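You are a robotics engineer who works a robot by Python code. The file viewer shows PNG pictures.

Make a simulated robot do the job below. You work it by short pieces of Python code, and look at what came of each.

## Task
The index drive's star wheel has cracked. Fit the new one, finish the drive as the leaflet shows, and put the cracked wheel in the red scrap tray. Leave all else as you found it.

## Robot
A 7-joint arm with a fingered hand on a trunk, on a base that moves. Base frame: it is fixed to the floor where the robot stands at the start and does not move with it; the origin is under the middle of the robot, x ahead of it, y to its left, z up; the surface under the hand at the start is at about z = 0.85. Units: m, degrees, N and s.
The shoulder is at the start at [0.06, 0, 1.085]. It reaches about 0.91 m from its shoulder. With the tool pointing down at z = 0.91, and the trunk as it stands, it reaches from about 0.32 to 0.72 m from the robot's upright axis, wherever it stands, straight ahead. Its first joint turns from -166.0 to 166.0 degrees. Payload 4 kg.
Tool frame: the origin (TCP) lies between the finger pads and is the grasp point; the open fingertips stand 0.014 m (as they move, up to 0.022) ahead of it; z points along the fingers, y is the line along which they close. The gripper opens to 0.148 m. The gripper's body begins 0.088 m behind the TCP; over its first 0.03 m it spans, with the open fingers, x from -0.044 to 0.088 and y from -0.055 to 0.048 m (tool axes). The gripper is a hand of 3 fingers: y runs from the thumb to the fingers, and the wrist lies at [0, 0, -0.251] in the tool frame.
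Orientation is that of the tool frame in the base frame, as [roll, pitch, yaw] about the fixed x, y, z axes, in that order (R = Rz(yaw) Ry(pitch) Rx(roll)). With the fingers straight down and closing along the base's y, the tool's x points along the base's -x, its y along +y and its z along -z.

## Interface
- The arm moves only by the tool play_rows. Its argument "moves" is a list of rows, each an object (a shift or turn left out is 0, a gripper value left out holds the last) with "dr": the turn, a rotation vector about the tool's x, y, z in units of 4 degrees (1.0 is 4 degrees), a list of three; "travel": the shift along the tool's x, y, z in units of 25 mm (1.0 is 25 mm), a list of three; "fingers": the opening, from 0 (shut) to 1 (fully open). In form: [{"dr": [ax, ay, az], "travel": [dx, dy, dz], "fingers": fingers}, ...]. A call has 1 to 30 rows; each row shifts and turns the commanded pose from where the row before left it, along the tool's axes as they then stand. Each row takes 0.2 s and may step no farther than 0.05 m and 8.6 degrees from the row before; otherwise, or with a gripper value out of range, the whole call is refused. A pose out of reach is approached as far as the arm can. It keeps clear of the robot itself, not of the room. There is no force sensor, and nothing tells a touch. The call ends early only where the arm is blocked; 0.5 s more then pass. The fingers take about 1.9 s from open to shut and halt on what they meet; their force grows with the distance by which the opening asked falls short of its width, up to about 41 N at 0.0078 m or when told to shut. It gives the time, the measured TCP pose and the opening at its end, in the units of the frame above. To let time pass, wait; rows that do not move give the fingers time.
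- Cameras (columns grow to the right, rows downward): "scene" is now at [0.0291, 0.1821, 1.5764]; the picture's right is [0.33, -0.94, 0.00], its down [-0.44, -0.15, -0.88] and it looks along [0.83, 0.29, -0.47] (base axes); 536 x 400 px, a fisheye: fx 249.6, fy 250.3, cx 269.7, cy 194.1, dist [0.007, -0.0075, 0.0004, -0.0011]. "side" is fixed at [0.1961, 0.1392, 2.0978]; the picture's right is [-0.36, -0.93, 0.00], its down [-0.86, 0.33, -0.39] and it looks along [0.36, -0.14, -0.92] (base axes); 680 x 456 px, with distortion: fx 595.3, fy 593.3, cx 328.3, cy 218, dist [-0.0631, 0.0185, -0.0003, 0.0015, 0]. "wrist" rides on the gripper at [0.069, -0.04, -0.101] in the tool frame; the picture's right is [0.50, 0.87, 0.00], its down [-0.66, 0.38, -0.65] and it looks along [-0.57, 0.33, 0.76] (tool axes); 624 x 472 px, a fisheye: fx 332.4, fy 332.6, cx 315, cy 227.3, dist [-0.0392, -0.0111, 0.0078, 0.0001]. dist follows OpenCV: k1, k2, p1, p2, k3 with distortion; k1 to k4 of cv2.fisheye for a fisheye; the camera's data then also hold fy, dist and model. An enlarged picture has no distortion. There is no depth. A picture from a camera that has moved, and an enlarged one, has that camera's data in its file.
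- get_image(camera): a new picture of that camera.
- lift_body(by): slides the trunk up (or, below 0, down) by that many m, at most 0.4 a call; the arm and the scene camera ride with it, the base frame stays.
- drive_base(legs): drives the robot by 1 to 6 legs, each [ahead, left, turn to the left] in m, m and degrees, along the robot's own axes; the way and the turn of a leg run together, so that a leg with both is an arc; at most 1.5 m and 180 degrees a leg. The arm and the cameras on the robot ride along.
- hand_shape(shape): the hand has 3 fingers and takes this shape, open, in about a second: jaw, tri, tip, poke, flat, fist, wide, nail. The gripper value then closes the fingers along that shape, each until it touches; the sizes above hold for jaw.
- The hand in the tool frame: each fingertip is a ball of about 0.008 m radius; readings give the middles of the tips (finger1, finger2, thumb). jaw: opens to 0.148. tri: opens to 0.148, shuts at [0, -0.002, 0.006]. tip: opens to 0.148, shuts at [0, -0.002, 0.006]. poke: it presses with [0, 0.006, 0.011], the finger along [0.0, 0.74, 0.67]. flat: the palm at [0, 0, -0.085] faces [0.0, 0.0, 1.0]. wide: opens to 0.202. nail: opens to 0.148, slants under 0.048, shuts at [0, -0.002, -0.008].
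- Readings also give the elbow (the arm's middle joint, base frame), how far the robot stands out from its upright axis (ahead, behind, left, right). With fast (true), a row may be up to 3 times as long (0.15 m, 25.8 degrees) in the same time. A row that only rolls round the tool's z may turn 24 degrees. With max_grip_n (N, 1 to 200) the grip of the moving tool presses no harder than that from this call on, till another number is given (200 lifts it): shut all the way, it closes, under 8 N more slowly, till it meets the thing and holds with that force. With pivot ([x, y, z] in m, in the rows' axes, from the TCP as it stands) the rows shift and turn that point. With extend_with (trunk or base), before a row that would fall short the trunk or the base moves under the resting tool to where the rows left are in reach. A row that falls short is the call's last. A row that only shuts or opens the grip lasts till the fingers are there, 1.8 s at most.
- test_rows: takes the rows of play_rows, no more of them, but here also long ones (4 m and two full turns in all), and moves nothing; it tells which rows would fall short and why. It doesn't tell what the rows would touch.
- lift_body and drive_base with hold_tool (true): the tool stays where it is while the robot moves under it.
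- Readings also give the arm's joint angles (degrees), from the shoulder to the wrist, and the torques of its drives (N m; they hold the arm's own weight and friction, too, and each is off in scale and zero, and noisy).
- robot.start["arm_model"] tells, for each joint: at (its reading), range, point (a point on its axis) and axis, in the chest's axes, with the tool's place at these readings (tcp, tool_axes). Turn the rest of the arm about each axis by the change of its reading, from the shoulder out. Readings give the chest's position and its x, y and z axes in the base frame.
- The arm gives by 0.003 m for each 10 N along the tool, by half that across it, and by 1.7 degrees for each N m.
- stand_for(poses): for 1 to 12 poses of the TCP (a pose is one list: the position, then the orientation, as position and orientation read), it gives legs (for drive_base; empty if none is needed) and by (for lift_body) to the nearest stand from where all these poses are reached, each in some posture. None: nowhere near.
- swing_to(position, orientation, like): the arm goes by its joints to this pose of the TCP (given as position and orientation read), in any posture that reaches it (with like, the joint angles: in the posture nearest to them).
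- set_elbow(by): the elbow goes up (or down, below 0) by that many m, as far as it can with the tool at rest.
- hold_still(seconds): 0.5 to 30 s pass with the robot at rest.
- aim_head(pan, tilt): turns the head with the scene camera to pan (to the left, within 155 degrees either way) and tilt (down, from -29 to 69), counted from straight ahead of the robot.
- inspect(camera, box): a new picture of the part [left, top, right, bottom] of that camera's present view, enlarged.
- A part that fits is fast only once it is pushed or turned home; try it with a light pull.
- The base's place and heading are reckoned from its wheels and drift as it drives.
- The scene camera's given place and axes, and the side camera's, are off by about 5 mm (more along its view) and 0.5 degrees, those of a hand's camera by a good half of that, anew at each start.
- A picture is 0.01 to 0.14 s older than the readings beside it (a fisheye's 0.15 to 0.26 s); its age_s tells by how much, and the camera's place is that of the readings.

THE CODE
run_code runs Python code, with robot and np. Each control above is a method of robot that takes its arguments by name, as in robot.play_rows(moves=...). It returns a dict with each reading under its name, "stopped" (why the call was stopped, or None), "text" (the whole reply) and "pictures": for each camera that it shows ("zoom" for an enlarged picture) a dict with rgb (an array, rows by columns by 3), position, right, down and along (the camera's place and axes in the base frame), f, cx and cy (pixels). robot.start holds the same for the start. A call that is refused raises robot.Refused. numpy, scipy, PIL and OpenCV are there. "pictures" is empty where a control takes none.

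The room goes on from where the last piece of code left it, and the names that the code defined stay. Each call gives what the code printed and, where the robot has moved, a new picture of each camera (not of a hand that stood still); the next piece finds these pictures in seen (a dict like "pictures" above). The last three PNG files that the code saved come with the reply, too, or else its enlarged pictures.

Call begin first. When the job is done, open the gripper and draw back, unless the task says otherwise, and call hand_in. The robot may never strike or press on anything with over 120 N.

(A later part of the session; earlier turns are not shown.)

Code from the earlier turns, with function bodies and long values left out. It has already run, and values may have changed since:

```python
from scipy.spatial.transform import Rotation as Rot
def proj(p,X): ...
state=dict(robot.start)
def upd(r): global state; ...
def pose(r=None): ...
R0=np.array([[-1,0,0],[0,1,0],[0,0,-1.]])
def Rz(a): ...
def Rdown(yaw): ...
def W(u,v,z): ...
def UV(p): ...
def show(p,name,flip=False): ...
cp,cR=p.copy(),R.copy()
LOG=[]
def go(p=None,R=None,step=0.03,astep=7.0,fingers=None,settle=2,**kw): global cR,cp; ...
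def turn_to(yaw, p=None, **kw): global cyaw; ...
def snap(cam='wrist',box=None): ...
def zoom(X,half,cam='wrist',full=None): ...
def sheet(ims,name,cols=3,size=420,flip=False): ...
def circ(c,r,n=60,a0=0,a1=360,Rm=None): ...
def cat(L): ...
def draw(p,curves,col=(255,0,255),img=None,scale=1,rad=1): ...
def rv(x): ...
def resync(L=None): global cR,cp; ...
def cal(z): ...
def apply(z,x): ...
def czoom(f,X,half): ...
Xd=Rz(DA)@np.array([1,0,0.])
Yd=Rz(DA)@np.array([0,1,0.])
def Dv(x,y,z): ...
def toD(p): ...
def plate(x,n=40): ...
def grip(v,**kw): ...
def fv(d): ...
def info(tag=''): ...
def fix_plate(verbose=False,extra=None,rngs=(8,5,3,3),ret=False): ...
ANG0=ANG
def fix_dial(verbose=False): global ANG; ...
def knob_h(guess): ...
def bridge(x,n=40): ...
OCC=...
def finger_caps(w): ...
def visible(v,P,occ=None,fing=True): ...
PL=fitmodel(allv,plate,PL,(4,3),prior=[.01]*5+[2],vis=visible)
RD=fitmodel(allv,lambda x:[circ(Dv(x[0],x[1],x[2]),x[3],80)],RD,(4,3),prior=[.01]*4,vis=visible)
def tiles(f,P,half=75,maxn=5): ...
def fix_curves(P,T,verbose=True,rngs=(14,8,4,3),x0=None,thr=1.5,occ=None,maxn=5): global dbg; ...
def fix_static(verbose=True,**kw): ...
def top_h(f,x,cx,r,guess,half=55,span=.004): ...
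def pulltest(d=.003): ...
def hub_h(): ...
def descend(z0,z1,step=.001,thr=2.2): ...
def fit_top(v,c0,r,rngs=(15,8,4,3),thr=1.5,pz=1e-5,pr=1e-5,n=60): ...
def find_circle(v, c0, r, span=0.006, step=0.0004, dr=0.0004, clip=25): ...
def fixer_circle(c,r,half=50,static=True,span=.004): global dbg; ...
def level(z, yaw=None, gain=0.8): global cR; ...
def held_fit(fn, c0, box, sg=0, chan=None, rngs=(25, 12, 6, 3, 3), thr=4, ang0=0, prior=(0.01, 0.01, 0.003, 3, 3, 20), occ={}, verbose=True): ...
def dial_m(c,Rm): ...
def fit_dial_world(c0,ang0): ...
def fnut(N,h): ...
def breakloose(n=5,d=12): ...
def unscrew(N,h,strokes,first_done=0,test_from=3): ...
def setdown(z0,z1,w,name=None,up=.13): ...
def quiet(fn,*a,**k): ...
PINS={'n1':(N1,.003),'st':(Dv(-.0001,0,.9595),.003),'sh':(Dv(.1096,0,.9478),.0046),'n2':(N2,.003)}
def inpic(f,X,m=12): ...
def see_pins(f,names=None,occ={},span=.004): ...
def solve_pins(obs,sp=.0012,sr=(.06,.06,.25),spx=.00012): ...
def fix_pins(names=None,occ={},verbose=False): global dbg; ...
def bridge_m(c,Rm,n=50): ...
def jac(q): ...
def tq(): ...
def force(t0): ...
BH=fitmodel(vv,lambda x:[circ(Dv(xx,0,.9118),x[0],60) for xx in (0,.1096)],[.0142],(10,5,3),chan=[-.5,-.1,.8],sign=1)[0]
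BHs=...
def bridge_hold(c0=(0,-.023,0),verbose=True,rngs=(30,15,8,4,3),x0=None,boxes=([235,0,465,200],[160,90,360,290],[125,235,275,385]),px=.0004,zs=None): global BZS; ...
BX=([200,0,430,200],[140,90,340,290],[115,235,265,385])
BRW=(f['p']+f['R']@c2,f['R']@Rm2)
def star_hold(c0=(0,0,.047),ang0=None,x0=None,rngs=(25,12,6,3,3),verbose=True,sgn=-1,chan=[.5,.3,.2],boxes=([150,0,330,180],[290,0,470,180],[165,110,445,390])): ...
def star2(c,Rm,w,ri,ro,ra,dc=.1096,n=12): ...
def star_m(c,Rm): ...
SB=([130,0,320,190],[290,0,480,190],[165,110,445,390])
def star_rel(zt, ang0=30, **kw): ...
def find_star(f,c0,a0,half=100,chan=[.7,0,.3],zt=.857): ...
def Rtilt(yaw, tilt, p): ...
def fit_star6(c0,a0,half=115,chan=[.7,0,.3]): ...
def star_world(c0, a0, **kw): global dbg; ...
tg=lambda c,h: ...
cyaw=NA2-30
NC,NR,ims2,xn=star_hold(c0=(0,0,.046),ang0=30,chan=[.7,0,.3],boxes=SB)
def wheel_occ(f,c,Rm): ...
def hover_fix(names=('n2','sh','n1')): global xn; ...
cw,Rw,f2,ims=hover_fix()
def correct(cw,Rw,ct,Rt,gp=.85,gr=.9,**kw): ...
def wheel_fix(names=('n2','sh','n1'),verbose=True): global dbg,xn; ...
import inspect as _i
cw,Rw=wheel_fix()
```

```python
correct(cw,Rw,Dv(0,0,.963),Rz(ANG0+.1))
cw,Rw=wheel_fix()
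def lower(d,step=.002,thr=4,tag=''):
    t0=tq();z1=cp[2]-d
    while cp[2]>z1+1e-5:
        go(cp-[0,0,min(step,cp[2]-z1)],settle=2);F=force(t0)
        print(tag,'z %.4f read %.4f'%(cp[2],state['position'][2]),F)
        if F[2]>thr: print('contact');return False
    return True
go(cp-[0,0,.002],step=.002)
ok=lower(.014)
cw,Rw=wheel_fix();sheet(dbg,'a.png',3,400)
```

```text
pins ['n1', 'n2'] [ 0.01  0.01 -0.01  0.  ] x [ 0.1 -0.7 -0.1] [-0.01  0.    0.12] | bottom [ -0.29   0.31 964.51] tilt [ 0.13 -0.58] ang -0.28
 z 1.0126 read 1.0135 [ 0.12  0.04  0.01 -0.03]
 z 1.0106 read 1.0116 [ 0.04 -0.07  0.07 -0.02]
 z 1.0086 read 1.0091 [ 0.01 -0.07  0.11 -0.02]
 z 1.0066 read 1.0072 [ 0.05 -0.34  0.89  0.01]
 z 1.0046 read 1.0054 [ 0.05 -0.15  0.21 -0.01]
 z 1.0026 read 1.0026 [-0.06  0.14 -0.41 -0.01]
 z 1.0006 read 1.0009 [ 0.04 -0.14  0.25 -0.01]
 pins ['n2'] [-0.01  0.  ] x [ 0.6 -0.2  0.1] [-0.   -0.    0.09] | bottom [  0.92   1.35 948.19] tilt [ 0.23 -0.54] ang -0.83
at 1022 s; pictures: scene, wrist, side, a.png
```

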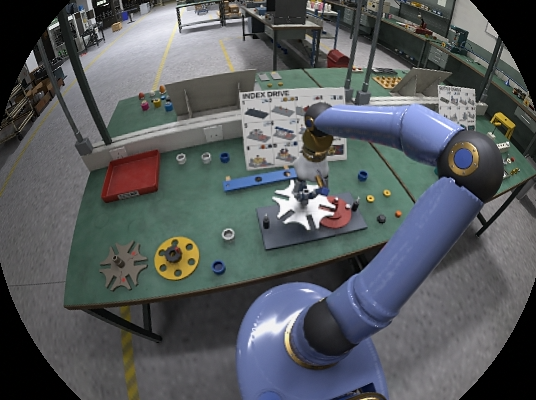

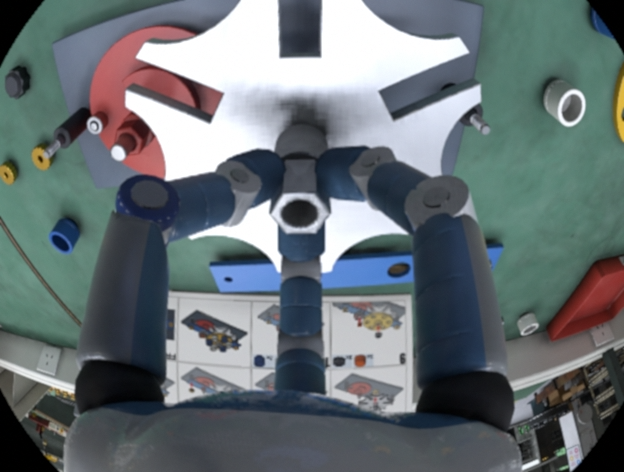

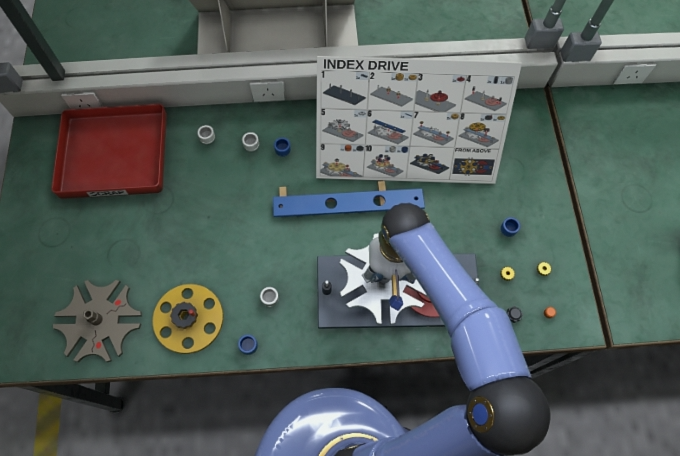

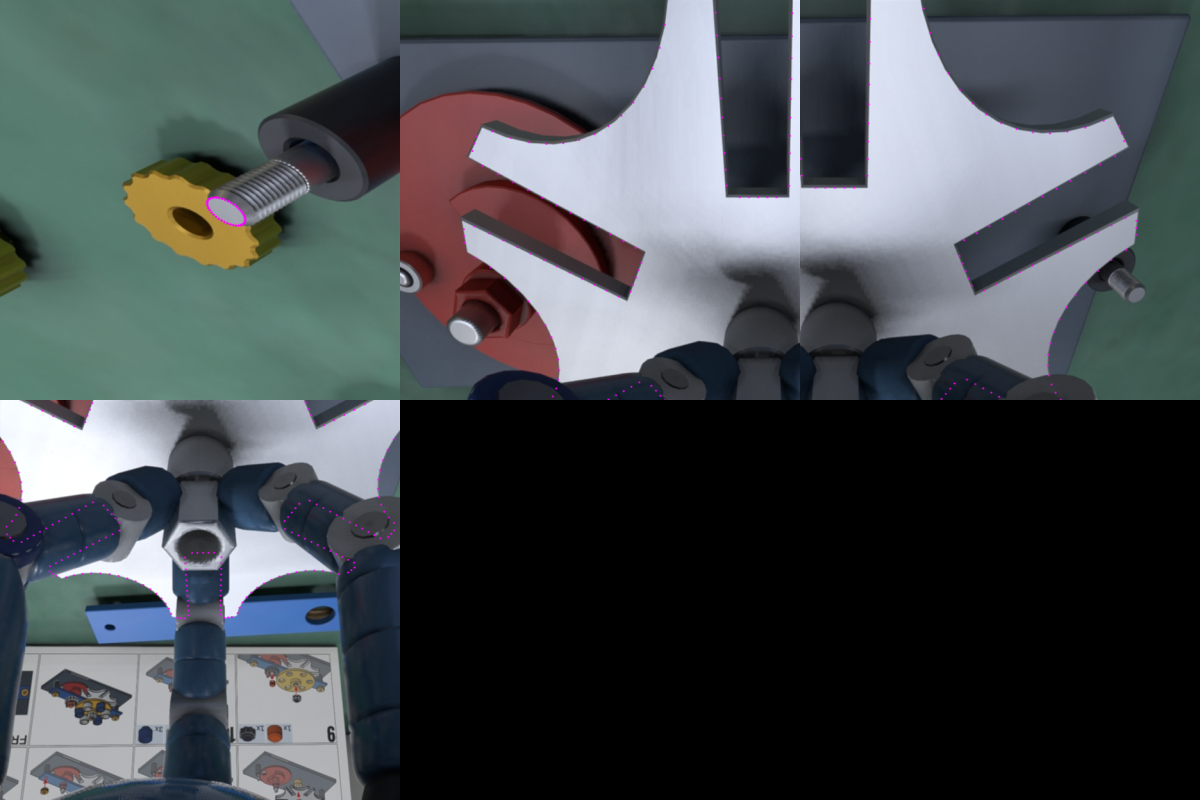

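```python
def see_pins2(f,names,span=.003):
    out={}
    for n_ in names:
        X,r=PINS[n_]
        v=czoom(f,X,26);c0=find_circle(v,X,r,span,.00025,.0003,40);k_=quiet(fit_top,v,c0,r,(6,4),thr=3,n=40)
        out[n_]=(v,k_[:3],proj(v,k_[:3])[0],draw(v,[circ(k_[:3],r,40)],rad=2))
    return out
def wheel_fix(names=('n2','sh','n1'),verbose=True):
    global xn,dbg,f3
    c,Rm,ims,xn=star_hold(c0=(0,0,.046),ang0=30,chan=[.7,0,.3],boxes=SB,x0=xn,rngs=(20,10,5,3),verbose=False)
    f=cal(snap());o=see_pins2(f,names);x3,r=solve_pins(o);f3=apply(f,x3);dbg=[a[3] for a in o.values()]+ims
    cw=f3['p']+f3['R']@(c+Rm@[0,0,-.008]);Rw=f3['R']@Rm
    if verbose: print(' pins',list(o),r.round(2),'x',(x3[:3]*1000).round(1),np.degrees(x3[3:]).round(2),'| bottom',(toD(cw)*1000).round(2),'tilt',np.degrees([Rw[:,2]@Xd,Rw[:,2]@Yd]).round(2),'ang %.2f'%(np.degrees(np.arctan2(Rw[1,0],Rw[0,0]))-ANG0))
    return cw,Rw
cw,Rw=wheel_fix();sheet(dbg,'a.png',3,400)
```

```text
pins ['n2', 'sh', 'n1'] [ 0.06 -0.1  -0.11  0.16  0.03 -0.04] x [ 0.3 -0.   0.4] [ 0.04 -0.    0.21] | bottom [  0.78   0.97 948.54] tilt [ 0.28 -0.52] ang -0.71
at 1022 s; pictures: a.png
```

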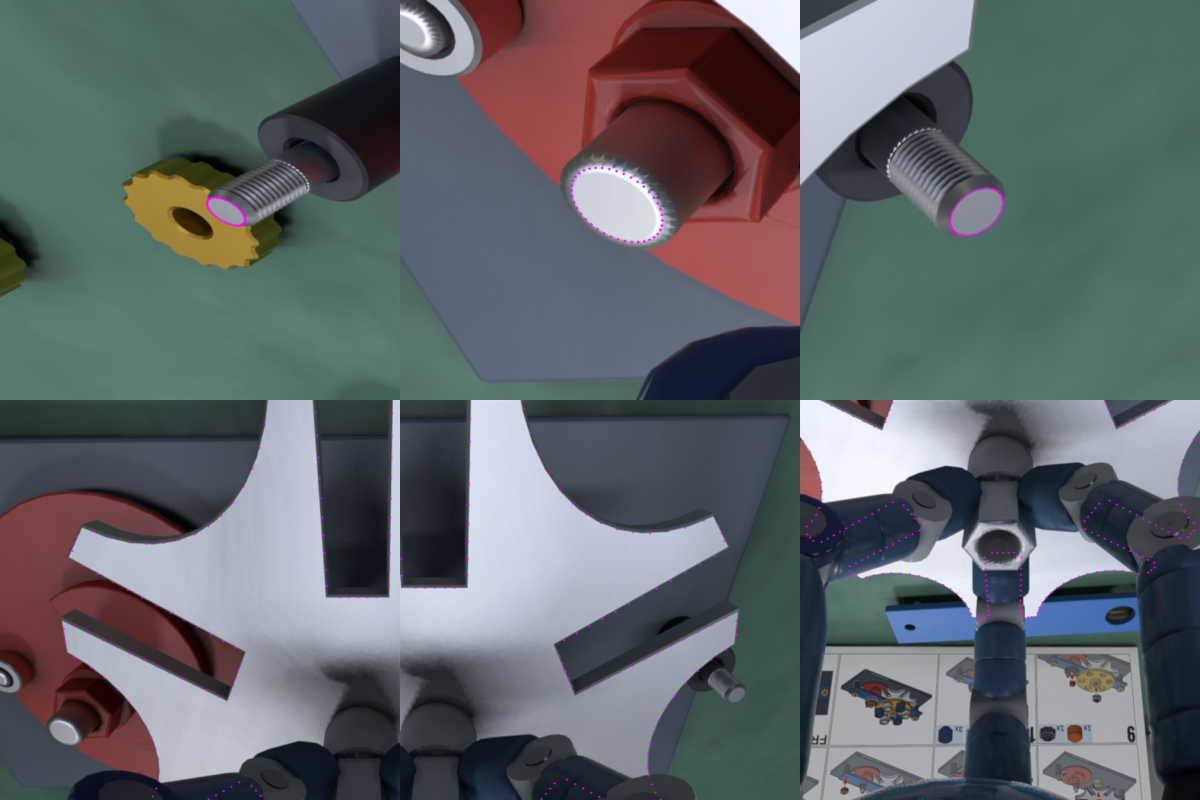

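```python
correct(cw,Rw,Dv(0,0,.9475),Rz(ANG0),gp=.8,gr=.6)
cw,Rw=wheel_fix()
if np.linalg.norm(toD(cw)[:2])>.0006:
    correct(cw,Rw,Dv(0,0,.947),Rz(ANG0),gp=.7,gr=.5);cw,Rw=wheel_fix()
ok=lower(.012,step=.0015)
cw,Rw=wheel_fix();sheet(dbg,'a.png',3,400)
```

```text
pins ['n2', 'sh', 'n1'] [ 0.1  -0.17 -0.17  0.35  0.04 -0.05] x [-0.  -1.6  0.7] [ 0.06 -0.    0.14] | bottom [ -0.48  -0.05 947.71] tilt [ 0.21 -0.08] ang -0.31
 z 0.9982 read 0.9989 [-0.01  0.27 -0.79 -0.01]
 z 0.9967 read 0.9971 [ 0.11  0.37 -0.78  0.01]
 z 0.9952 read 0.9956 [0.5  1.58 0.68 0.01]
 z 0.9937 read 0.9944 [ 0.67  2.88  0.17 -0.01]
 z 0.9922 read 0.9916 [ 0.62  2.22 -0.96 -0.02]
 z 0.9907 read 0.9921 [ 0.    1.41 -0.77  0.01]
 z 0.9892 read 0.9890 [ 0.24  2.51  0.2  -0.01]
 z 0.9877 read 0.9881 [-0.5   4.43 -0.86 -0.01]
 pins ['n2', 'sh', 'n1'] [ 0.07 -0.13 -0.12  0.23  0.04 -0.04] x [-0.4 -1.4  0.3] [ 0.06 -0.    0.19] | bottom [ -0.01   0.6  935.49] tilt [ 1.39 -0.85] ang -1.32
at 1029 s; pictures: scene, wrist, side, a.png
```

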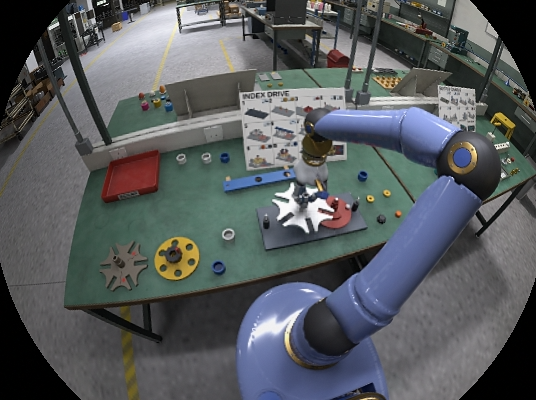

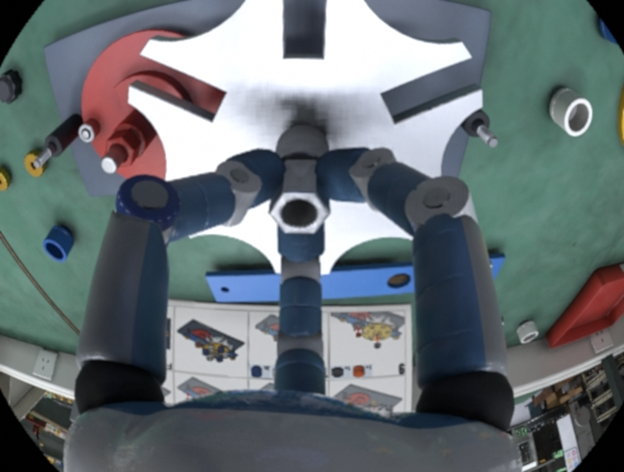

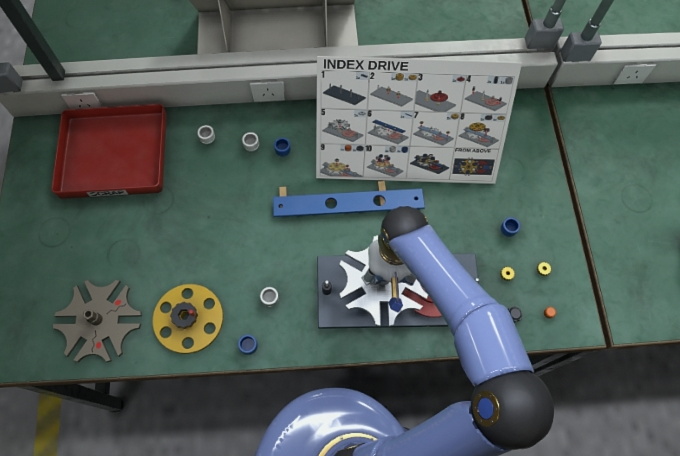

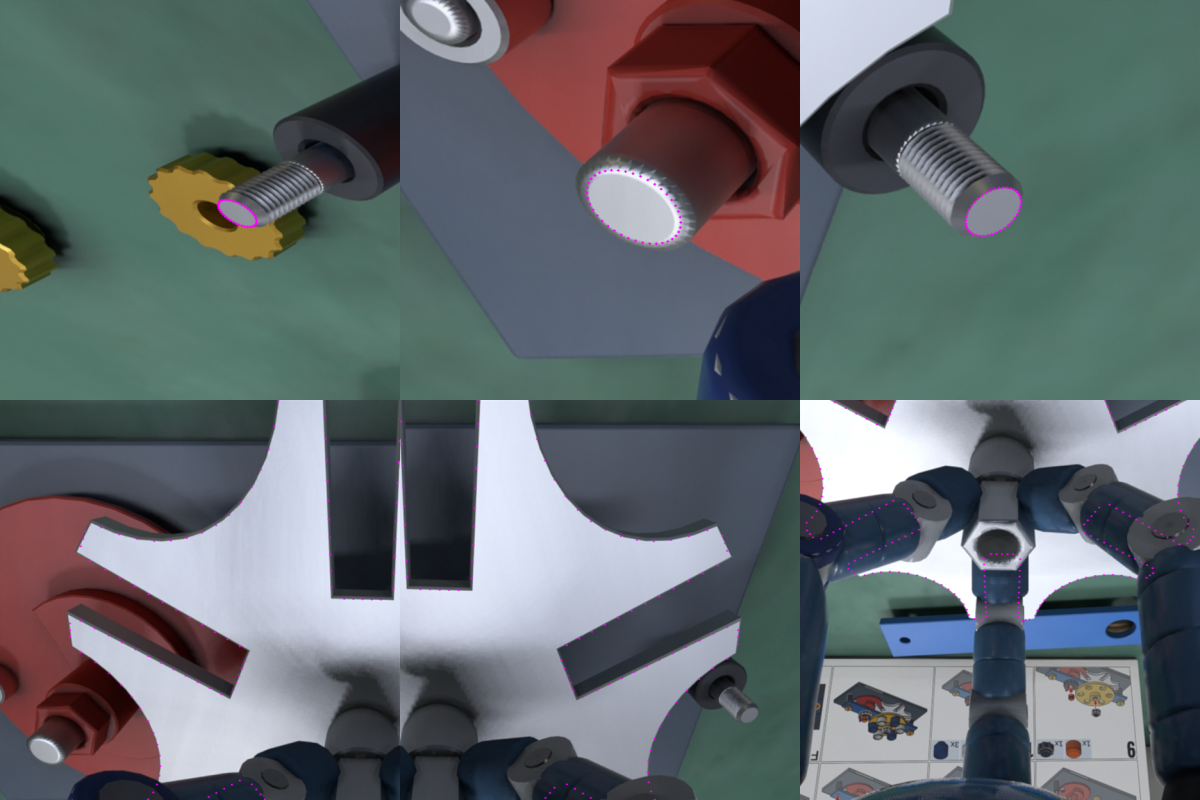

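```python
t0=tq()
go(cp-.0009*Xd+.0008*Yd,settle=3);print(force(t0))
cw,Rw=wheel_fix()
ok=lower(.012,step=.002)
cw,Rw=wheel_fix();sheet(dbg,'a.png',3,400)
```

```text
[ 1.2  -1.21  0.44 -0.  ]
 pins ['n2', 'sh', 'n1'] [ 0.06 -0.12 -0.1   0.18  0.04 -0.03] x [-0.7 -0.7  0.1] [ 0.05 -0.    0.19] | bottom [  0.07   0.55 935.04] tilt [ 0.18 -0.81] ang -1.41
 z 0.9857 read 0.9861 [ 0.75 -0.33  1.24  0.01]
 z 0.9837 read 0.9840 [0.52 0.2  1.03 0.  ]
 z 0.9817 read 0.9832 [0.17 0.62 1.22 0.  ]
 z 0.9797 read 0.9815 [-0.32 -0.95  0.19  0.01]
 z 0.9777 read 0.9790 [-0.37 -1.2   0.73  0.  ]
 z 0.9757 read 0.9773 [-0.32 -2.62  0.54  0.  ]
 pins ['n2', 'sh', 'n1'] [ 0.01 -0.15 -0.02  0.27  0.02 -0.04] x [-0.7 -1.   0.3] [ 0.1  -0.02  0.16] | bottom [ -0.26   1.   924.55] tilt [ 0.77 -1.4 ] ang -0.05
at 1034 s; pictures: scene, wrist, side, a.png
```

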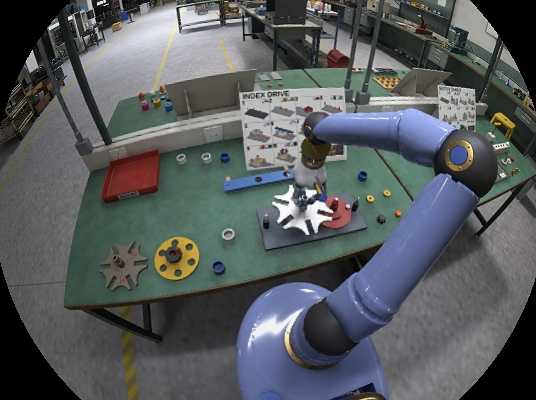

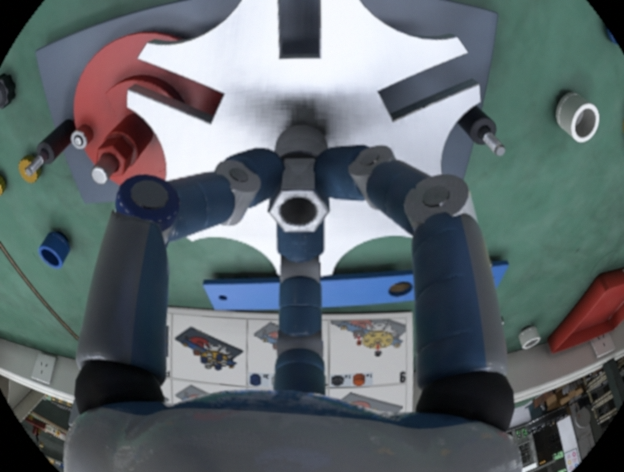

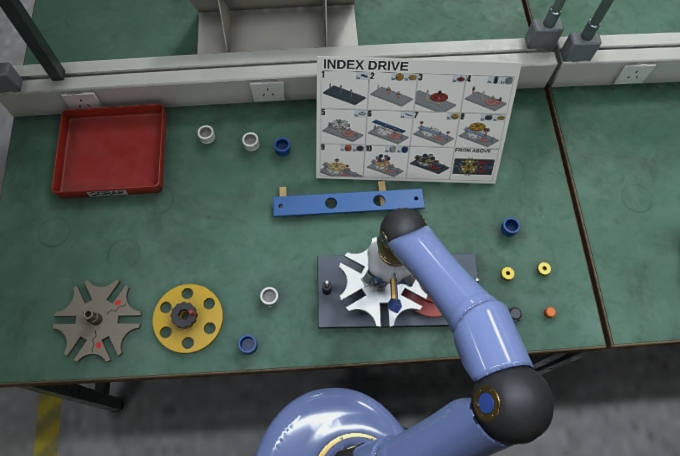

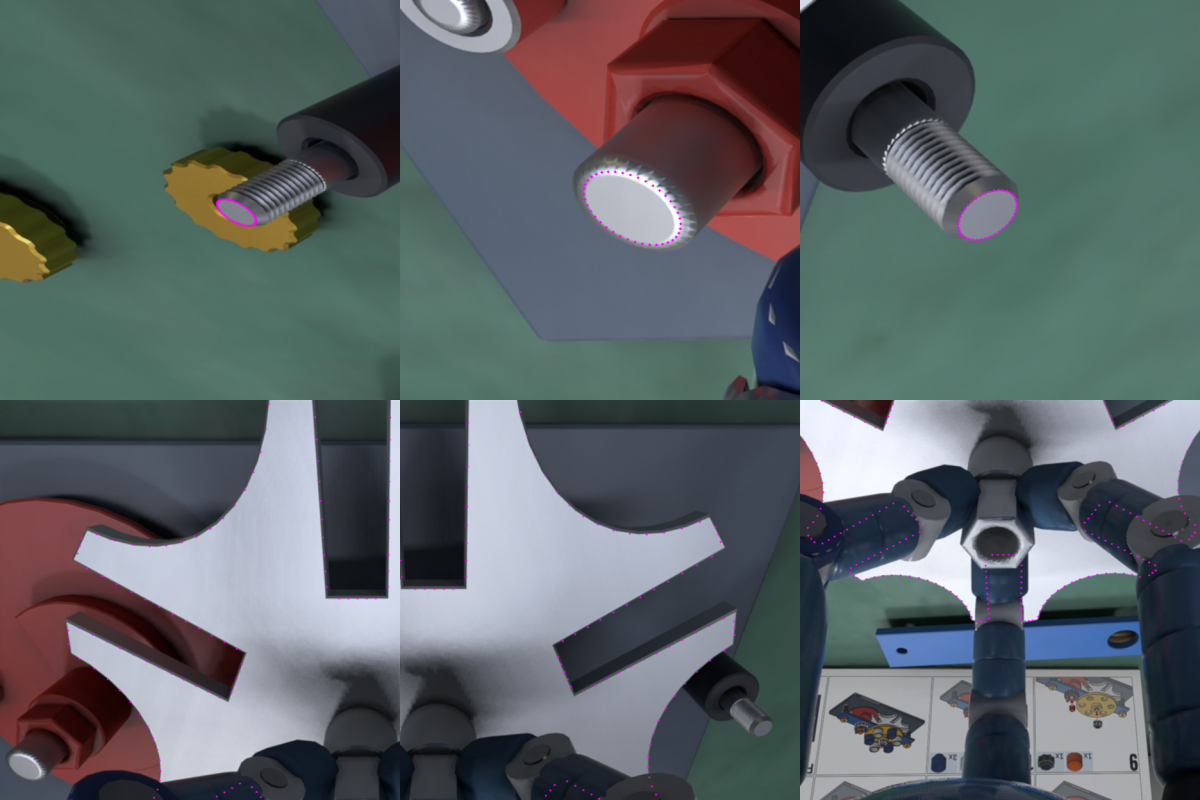

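```python
def slide(d,step=.002,thr=5,t0=None,kf=.00012,tag=''):
    t0=tq() if t0 is None else t0;z1=cp[2]-d;F=np.zeros(4)
    while cp[2]>z1+1e-5:
        s=np.clip(F[:2]*kf,-.0005,.0005)*(np.abs(F[:2])>1.5)
        go(cp-[0,0,min(step,cp[2]-z1)]+s[0]*Xd+s[1]*Yd,settle=2);F=force(t0)
        print(tag,'z %.4f read %.4f'%(cp[2],state['position'][2]),F)
        if F[2]>thr: print('contact');return False
    return True
go(cp+.0004*Yd-.0003*Xd)
ok=slide(.027,step=.003)
cw,Rw=wheel_fix(('n2','n1'));sheet(dbg,'a.png',3,400)
```

```text
z 0.9727 read 0.9734 [ 0.78 -0.43  0.29 -0.01]
 z 0.9697 read 0.9714 [ 0.34  1.3   0.43 -0.01]
 z 0.9667 read 0.9684 [0.69 0.01 0.87 0.02]
 z 0.9637 read 0.9652 [-0.19  0.01  0.91 -0.  ]
 z 0.9607 read 0.9609 [-0.54 -0.55 -0.24  0.  ]
 z 0.9577 read 0.9580 [-0.22 -1.12 -0.73  0.04]
 z 0.9547 read 0.9558 [-0.58 -0.93  0.4   0.  ]
 z 0.9517 read 0.9535 [-0.66 -0.75 -0.29 -0.01]
 z 0.9487 read 0.9497 [-0.96  1.9  -0.19 -0.02]
 pins ['n2', 'n1'] [-0.    0.01  0.   -0.  ] x [-0.4 -1.   0.5] [-0.02  0.01  0.1 ] | bottom [ -0.42   1.16 896.82] tilt [-0.03 -0.68] ang -0.90
at 1042 s; pictures: scene, wrist, side, a.png
```

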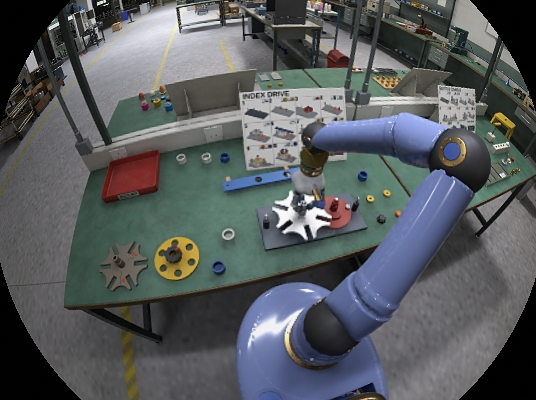

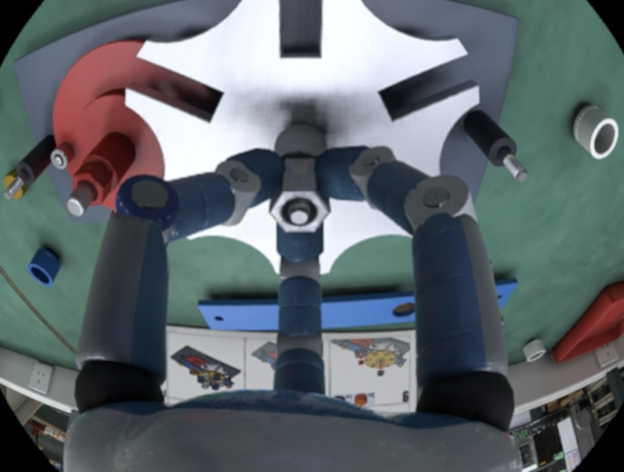

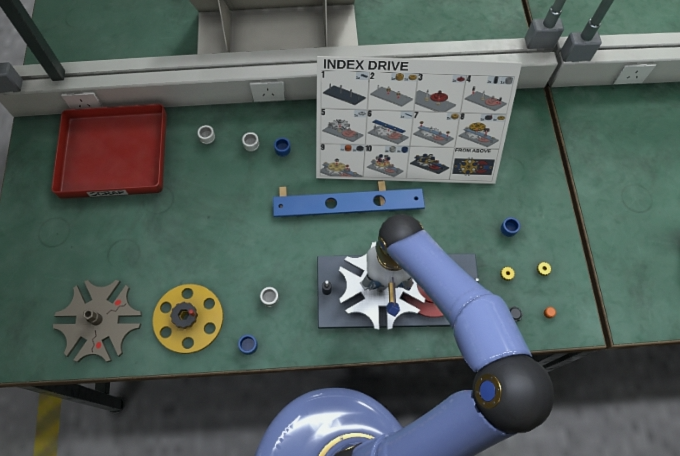

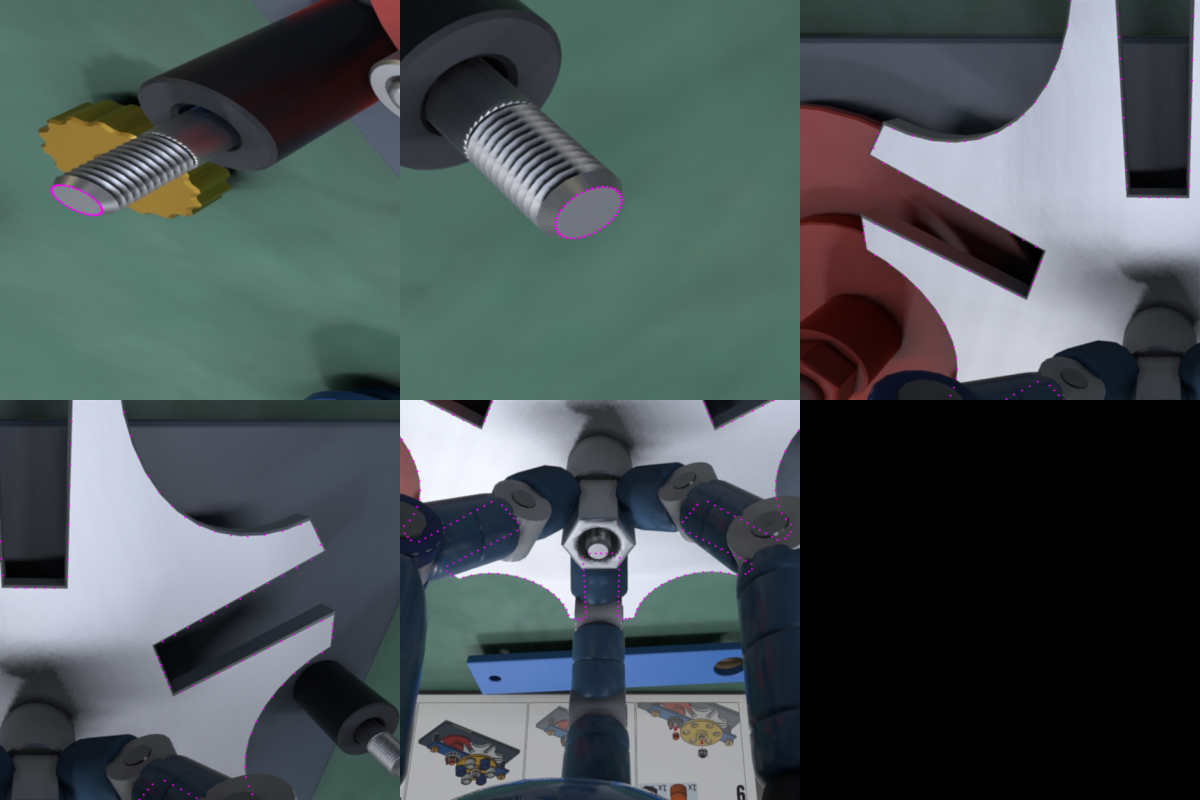

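```python
go(cp,Rz(.3)@cR,settle=1)
ok=slide(.0155,step=.0013,thr=5)
cw,Rw=wheel_fix(('n1',));sheet(dbg,'a.png',2,500)
```

```text
z 0.9474 read 0.9487 [-0.08  0.45 -0.23 -0.01]
 z 0.9461 read 0.9470 [ 0.03  0.38 -0.53 -0.  ]
 z 0.9448 read 0.9460 [ 0.15  0.39 -0.56 -0.  ]
 z 0.9435 read 0.9439 [ 1.6  -2.84 -0.6  -0.02]
 z 0.9422 read 0.9431 [ 1.22 -1.78  0.79 -0.01]
 z 0.9409 read 0.9410 [ 0.12 -2.59 -1.16 -0.  ]
 z 0.9396 read 0.9398 [ 0.11 -0.94  0.55 -0.  ]
 z 0.9383 read 0.9393 [-0.09  0.29 -0.31 -0.01]
 z 0.9370 read 0.9382 [-0.45  0.75 -0.55 -0.01]
 z 0.9357 read 0.9366 [-0.66  0.91 -0.49 -0.01]
 z 0.9344 read 0.9372 [-0.27  0.64  2.53 -0.01]
 z 0.9332 read 0.9371 [ 1.44 -0.34  8.21 -0.01]
contact
 pins ['n1'] [-0. -0.] x [0.3 0.  0.1] [ 0.   -0.   -0.02] | bottom [ -0.34   0.19 883.25] tilt [-0.28  0.28] ang -0.47
at 1051 s; pictures: scene, wrist, side, a.png
```

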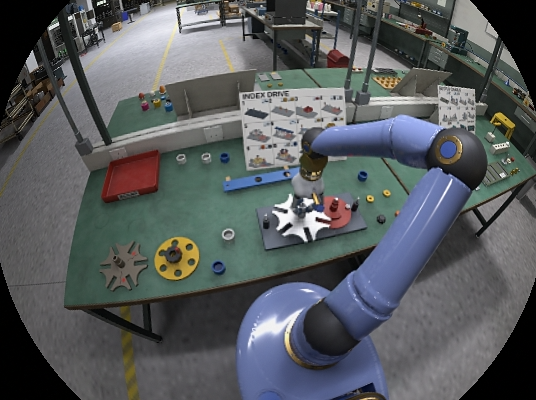

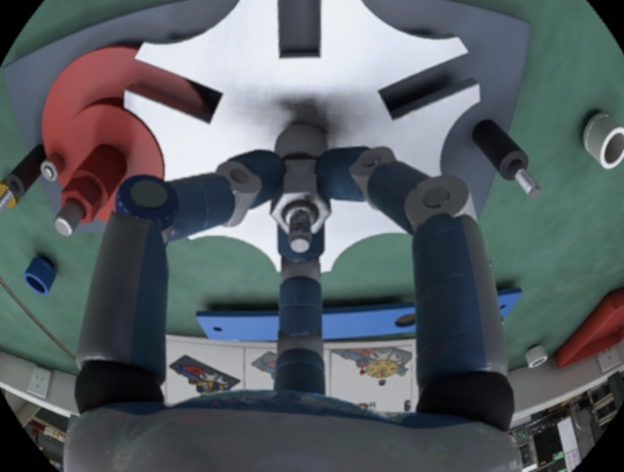

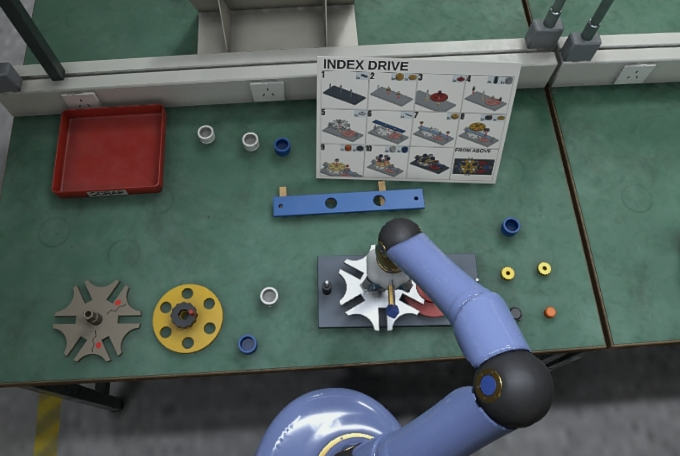

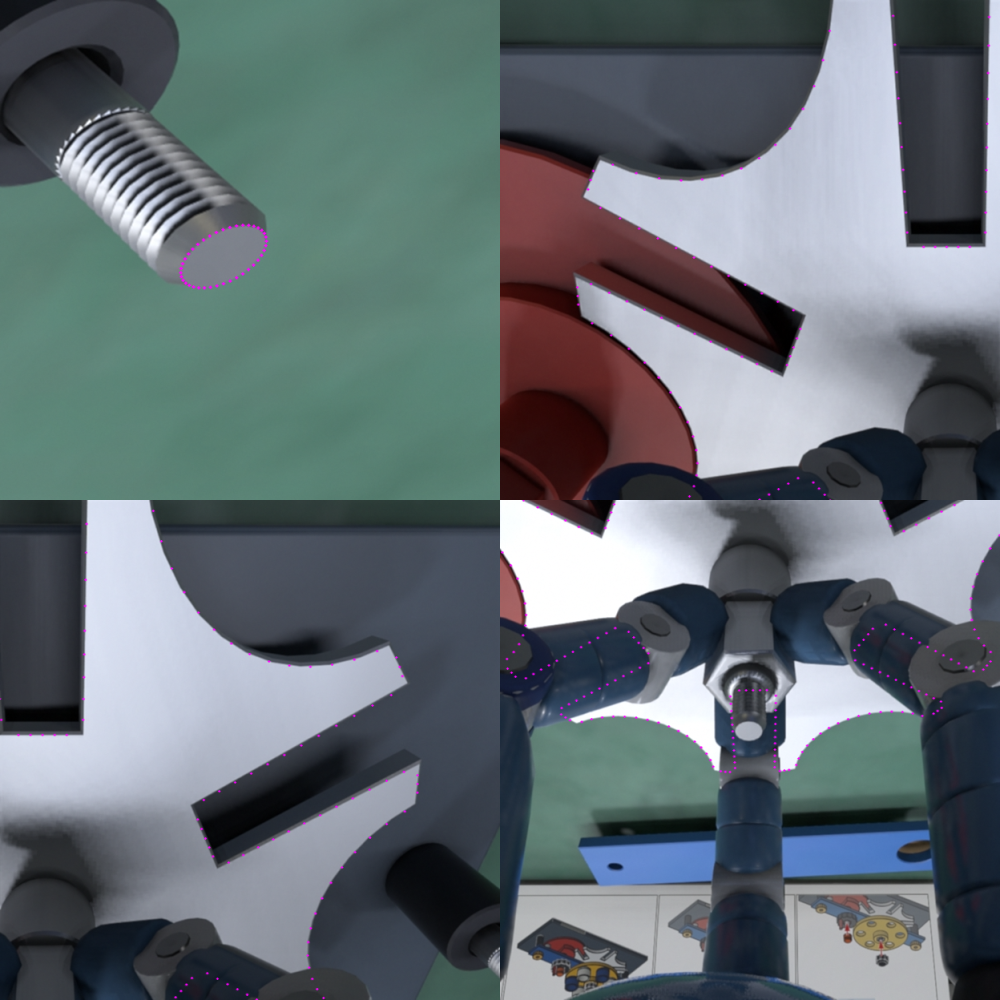

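```python
go(cp+[0,0,.002],settle=1)
grip(fv(.06));go(cp+[0,0,.04],step=.008);LOG.clear()
go(cp+[0,0,.04],Rdown(-50));go(cp+[0,0,.01]);go(cp+[0,0,.01]);resync();cyaw=-50
go(Dv(0,0,1.04),Rdown(-50));info()
show(snap('wrist'),'a.png',flip=True)
show(snap('side',[310,50,525,190]),'b.png')
show(zoom(Dv(0.04,0,.90),65,'scene'),'c.png')
```

```text
resync 3 [-0.7763 -1.27    1.8187] [-0.1016 -0.346  -0.0995]
 lag [-0.3  0.6  0.5] dyaw 0.4 w 0.0589 tq [0.33, -11.6, 3.84, -6.68, 0.08, -0.02, -0.08] q7 -41.0
at 1057 s; pictures: scene, wrist, side, a.png, b.png, c.png
```

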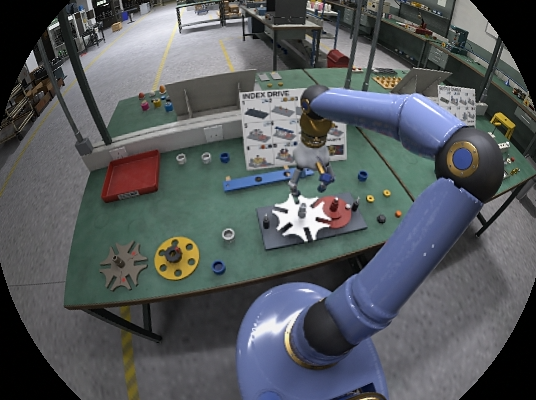

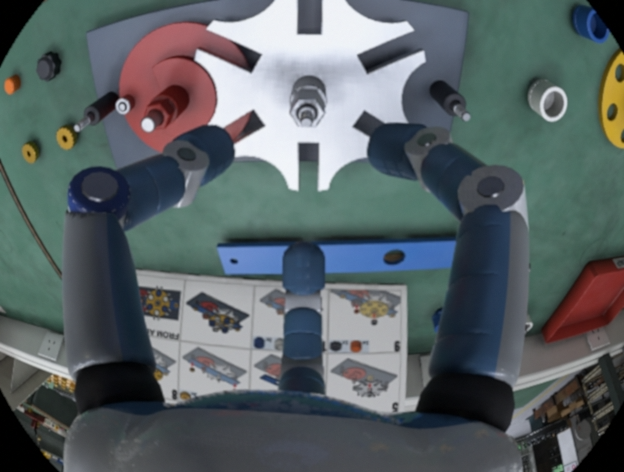

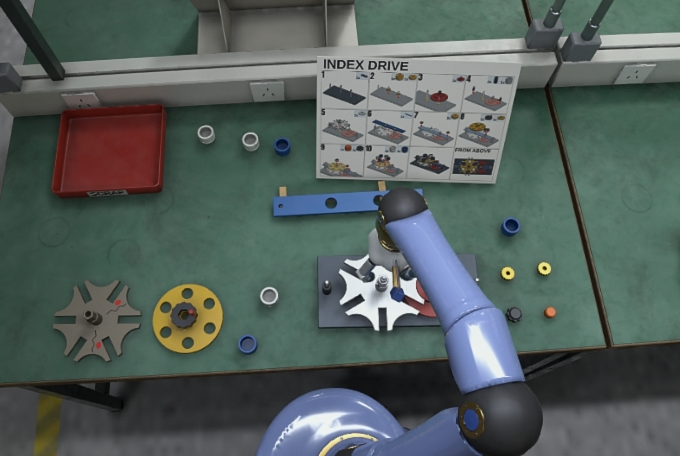

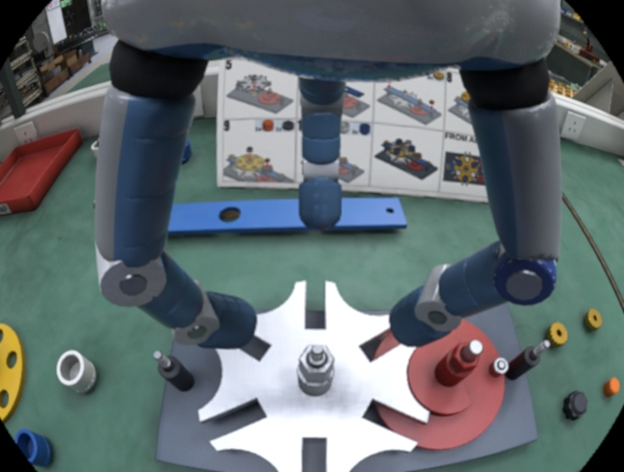

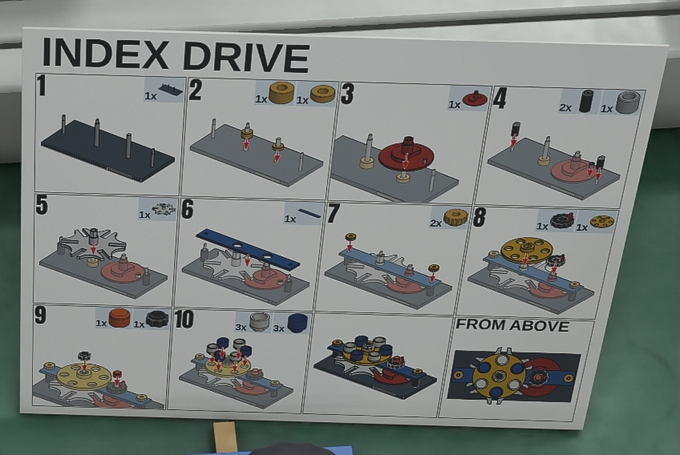

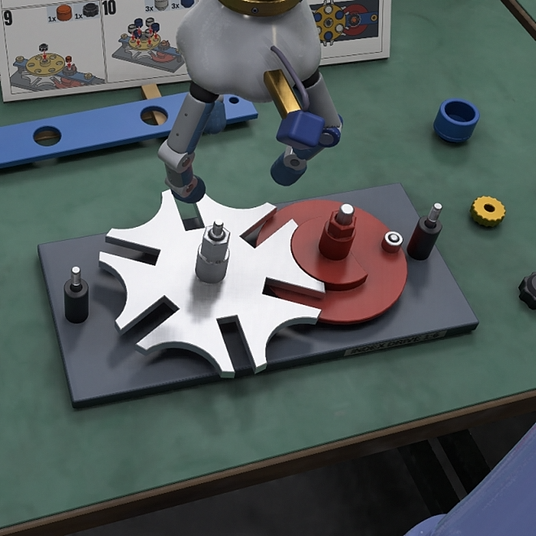

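```python
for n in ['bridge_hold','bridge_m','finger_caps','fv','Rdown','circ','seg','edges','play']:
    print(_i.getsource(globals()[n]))
print(BRW,UV(BRW[0]),BX,BH,BHs,R0)
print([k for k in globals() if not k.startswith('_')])
```

```text
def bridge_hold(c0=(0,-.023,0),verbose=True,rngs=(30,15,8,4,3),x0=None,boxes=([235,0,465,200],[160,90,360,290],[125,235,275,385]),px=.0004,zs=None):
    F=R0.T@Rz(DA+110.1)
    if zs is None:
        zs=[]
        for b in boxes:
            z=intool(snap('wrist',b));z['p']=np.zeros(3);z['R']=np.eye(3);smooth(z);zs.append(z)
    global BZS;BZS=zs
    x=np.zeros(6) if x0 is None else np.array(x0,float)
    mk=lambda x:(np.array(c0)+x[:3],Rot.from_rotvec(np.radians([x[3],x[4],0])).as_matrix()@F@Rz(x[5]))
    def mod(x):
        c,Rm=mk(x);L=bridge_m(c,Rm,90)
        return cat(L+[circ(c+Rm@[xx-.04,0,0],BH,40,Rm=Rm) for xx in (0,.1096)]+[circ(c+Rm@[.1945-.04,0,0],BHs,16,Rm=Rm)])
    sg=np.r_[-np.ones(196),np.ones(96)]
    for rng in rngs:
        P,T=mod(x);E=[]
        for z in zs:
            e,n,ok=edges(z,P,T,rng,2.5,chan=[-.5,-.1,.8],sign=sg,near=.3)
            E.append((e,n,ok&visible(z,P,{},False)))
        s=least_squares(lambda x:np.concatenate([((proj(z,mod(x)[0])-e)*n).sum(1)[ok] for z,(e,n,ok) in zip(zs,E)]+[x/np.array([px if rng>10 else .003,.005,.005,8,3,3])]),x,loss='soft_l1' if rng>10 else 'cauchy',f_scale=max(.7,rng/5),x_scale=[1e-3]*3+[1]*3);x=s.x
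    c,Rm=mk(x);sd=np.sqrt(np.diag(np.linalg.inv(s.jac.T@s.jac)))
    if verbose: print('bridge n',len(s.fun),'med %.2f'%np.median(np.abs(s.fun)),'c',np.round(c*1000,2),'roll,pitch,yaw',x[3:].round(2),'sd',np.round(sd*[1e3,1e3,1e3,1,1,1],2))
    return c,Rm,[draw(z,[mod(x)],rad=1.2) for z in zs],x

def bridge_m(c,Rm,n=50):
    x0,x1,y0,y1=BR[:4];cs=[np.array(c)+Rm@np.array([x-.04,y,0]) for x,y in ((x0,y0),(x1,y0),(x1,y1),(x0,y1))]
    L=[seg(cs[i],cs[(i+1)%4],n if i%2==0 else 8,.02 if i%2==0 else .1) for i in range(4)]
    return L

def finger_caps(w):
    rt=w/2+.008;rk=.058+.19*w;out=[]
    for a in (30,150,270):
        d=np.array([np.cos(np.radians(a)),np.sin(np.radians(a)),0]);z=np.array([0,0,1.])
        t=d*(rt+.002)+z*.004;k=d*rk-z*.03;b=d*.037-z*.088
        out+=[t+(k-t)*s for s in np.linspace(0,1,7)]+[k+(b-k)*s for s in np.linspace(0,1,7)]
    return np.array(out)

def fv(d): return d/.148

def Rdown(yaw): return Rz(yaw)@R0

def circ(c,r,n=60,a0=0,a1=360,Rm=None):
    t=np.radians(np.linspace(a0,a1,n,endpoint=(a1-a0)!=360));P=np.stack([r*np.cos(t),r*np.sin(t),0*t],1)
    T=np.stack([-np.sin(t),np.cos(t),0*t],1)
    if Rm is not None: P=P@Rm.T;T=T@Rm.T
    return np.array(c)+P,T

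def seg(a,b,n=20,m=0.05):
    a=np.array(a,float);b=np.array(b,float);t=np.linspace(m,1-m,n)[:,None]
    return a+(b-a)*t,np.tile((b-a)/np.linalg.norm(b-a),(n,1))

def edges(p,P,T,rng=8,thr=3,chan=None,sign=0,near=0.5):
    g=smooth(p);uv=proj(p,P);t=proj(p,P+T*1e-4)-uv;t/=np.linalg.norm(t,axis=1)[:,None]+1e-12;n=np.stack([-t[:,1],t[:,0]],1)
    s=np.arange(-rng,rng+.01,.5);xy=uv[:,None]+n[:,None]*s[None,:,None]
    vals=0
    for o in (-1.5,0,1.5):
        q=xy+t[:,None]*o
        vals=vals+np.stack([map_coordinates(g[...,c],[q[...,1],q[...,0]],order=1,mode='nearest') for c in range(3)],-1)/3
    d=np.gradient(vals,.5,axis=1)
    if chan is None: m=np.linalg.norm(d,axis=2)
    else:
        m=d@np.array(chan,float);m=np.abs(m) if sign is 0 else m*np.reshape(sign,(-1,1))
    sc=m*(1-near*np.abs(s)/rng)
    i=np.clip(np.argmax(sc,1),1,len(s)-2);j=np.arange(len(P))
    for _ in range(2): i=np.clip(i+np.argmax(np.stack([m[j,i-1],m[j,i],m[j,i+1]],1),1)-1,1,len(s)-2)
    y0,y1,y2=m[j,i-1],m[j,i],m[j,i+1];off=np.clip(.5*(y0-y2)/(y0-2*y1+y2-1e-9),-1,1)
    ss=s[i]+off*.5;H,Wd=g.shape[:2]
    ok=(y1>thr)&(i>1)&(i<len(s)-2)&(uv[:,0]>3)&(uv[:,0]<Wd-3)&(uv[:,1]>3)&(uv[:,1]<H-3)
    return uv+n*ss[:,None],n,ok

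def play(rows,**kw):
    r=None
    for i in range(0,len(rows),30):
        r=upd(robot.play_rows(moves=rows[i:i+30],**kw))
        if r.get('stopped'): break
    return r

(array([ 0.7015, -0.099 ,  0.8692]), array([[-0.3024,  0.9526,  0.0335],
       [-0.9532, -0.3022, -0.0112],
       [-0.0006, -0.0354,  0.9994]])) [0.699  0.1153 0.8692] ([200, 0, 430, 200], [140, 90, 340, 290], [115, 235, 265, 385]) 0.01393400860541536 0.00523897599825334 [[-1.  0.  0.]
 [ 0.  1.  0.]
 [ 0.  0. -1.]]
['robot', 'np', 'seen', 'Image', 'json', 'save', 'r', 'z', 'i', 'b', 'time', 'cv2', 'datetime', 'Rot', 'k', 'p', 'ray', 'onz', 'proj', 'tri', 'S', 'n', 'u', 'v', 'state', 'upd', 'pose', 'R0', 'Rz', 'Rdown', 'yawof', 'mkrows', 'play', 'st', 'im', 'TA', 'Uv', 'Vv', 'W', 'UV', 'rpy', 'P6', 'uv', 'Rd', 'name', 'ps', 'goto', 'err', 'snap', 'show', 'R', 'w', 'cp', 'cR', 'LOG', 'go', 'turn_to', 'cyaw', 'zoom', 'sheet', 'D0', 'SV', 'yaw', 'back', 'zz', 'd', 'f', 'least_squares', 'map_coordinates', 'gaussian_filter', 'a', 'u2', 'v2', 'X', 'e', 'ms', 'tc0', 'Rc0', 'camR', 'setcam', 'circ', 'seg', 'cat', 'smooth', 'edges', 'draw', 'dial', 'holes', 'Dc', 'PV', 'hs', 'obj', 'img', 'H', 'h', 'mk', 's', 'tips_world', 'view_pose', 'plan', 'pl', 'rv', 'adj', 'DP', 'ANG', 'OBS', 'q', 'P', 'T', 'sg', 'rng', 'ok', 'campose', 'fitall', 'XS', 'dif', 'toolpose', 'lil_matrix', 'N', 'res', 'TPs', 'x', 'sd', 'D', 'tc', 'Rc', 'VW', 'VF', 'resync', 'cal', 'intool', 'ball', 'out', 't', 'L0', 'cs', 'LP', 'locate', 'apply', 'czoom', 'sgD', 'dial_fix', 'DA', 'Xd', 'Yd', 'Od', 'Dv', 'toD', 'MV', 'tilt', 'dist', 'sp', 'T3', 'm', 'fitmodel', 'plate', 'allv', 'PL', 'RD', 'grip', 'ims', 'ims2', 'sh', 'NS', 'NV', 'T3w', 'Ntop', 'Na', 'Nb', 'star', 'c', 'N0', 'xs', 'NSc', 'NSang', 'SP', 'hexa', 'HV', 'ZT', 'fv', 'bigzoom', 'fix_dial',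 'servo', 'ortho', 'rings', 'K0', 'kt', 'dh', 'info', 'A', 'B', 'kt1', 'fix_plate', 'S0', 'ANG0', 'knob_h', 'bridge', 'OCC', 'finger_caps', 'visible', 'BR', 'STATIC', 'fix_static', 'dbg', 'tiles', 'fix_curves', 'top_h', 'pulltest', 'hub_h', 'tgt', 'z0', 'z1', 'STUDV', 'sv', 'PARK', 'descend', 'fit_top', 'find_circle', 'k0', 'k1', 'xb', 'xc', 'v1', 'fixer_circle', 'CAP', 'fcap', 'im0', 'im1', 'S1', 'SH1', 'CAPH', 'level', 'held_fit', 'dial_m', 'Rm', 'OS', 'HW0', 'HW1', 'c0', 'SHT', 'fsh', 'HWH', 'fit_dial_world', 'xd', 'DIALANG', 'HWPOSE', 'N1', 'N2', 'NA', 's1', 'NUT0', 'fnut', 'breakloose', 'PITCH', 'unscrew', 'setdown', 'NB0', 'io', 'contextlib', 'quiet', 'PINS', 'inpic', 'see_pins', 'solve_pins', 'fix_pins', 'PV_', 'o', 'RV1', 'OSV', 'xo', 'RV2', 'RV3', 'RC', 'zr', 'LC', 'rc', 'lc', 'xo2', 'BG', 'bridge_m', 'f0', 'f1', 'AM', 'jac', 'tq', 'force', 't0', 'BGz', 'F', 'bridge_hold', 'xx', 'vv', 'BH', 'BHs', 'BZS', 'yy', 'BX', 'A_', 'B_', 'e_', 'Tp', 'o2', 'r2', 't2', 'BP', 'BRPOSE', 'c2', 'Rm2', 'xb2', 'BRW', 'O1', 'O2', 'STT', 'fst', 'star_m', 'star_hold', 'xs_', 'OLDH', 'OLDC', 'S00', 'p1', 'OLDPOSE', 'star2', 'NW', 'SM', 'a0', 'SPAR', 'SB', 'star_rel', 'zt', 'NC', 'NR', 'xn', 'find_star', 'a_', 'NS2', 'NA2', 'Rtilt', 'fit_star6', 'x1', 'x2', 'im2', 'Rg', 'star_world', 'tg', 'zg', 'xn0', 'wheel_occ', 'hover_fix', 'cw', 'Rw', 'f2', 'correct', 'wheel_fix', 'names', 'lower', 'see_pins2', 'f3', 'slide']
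at 1057 s; pictures: none, as the robot has not moved
```

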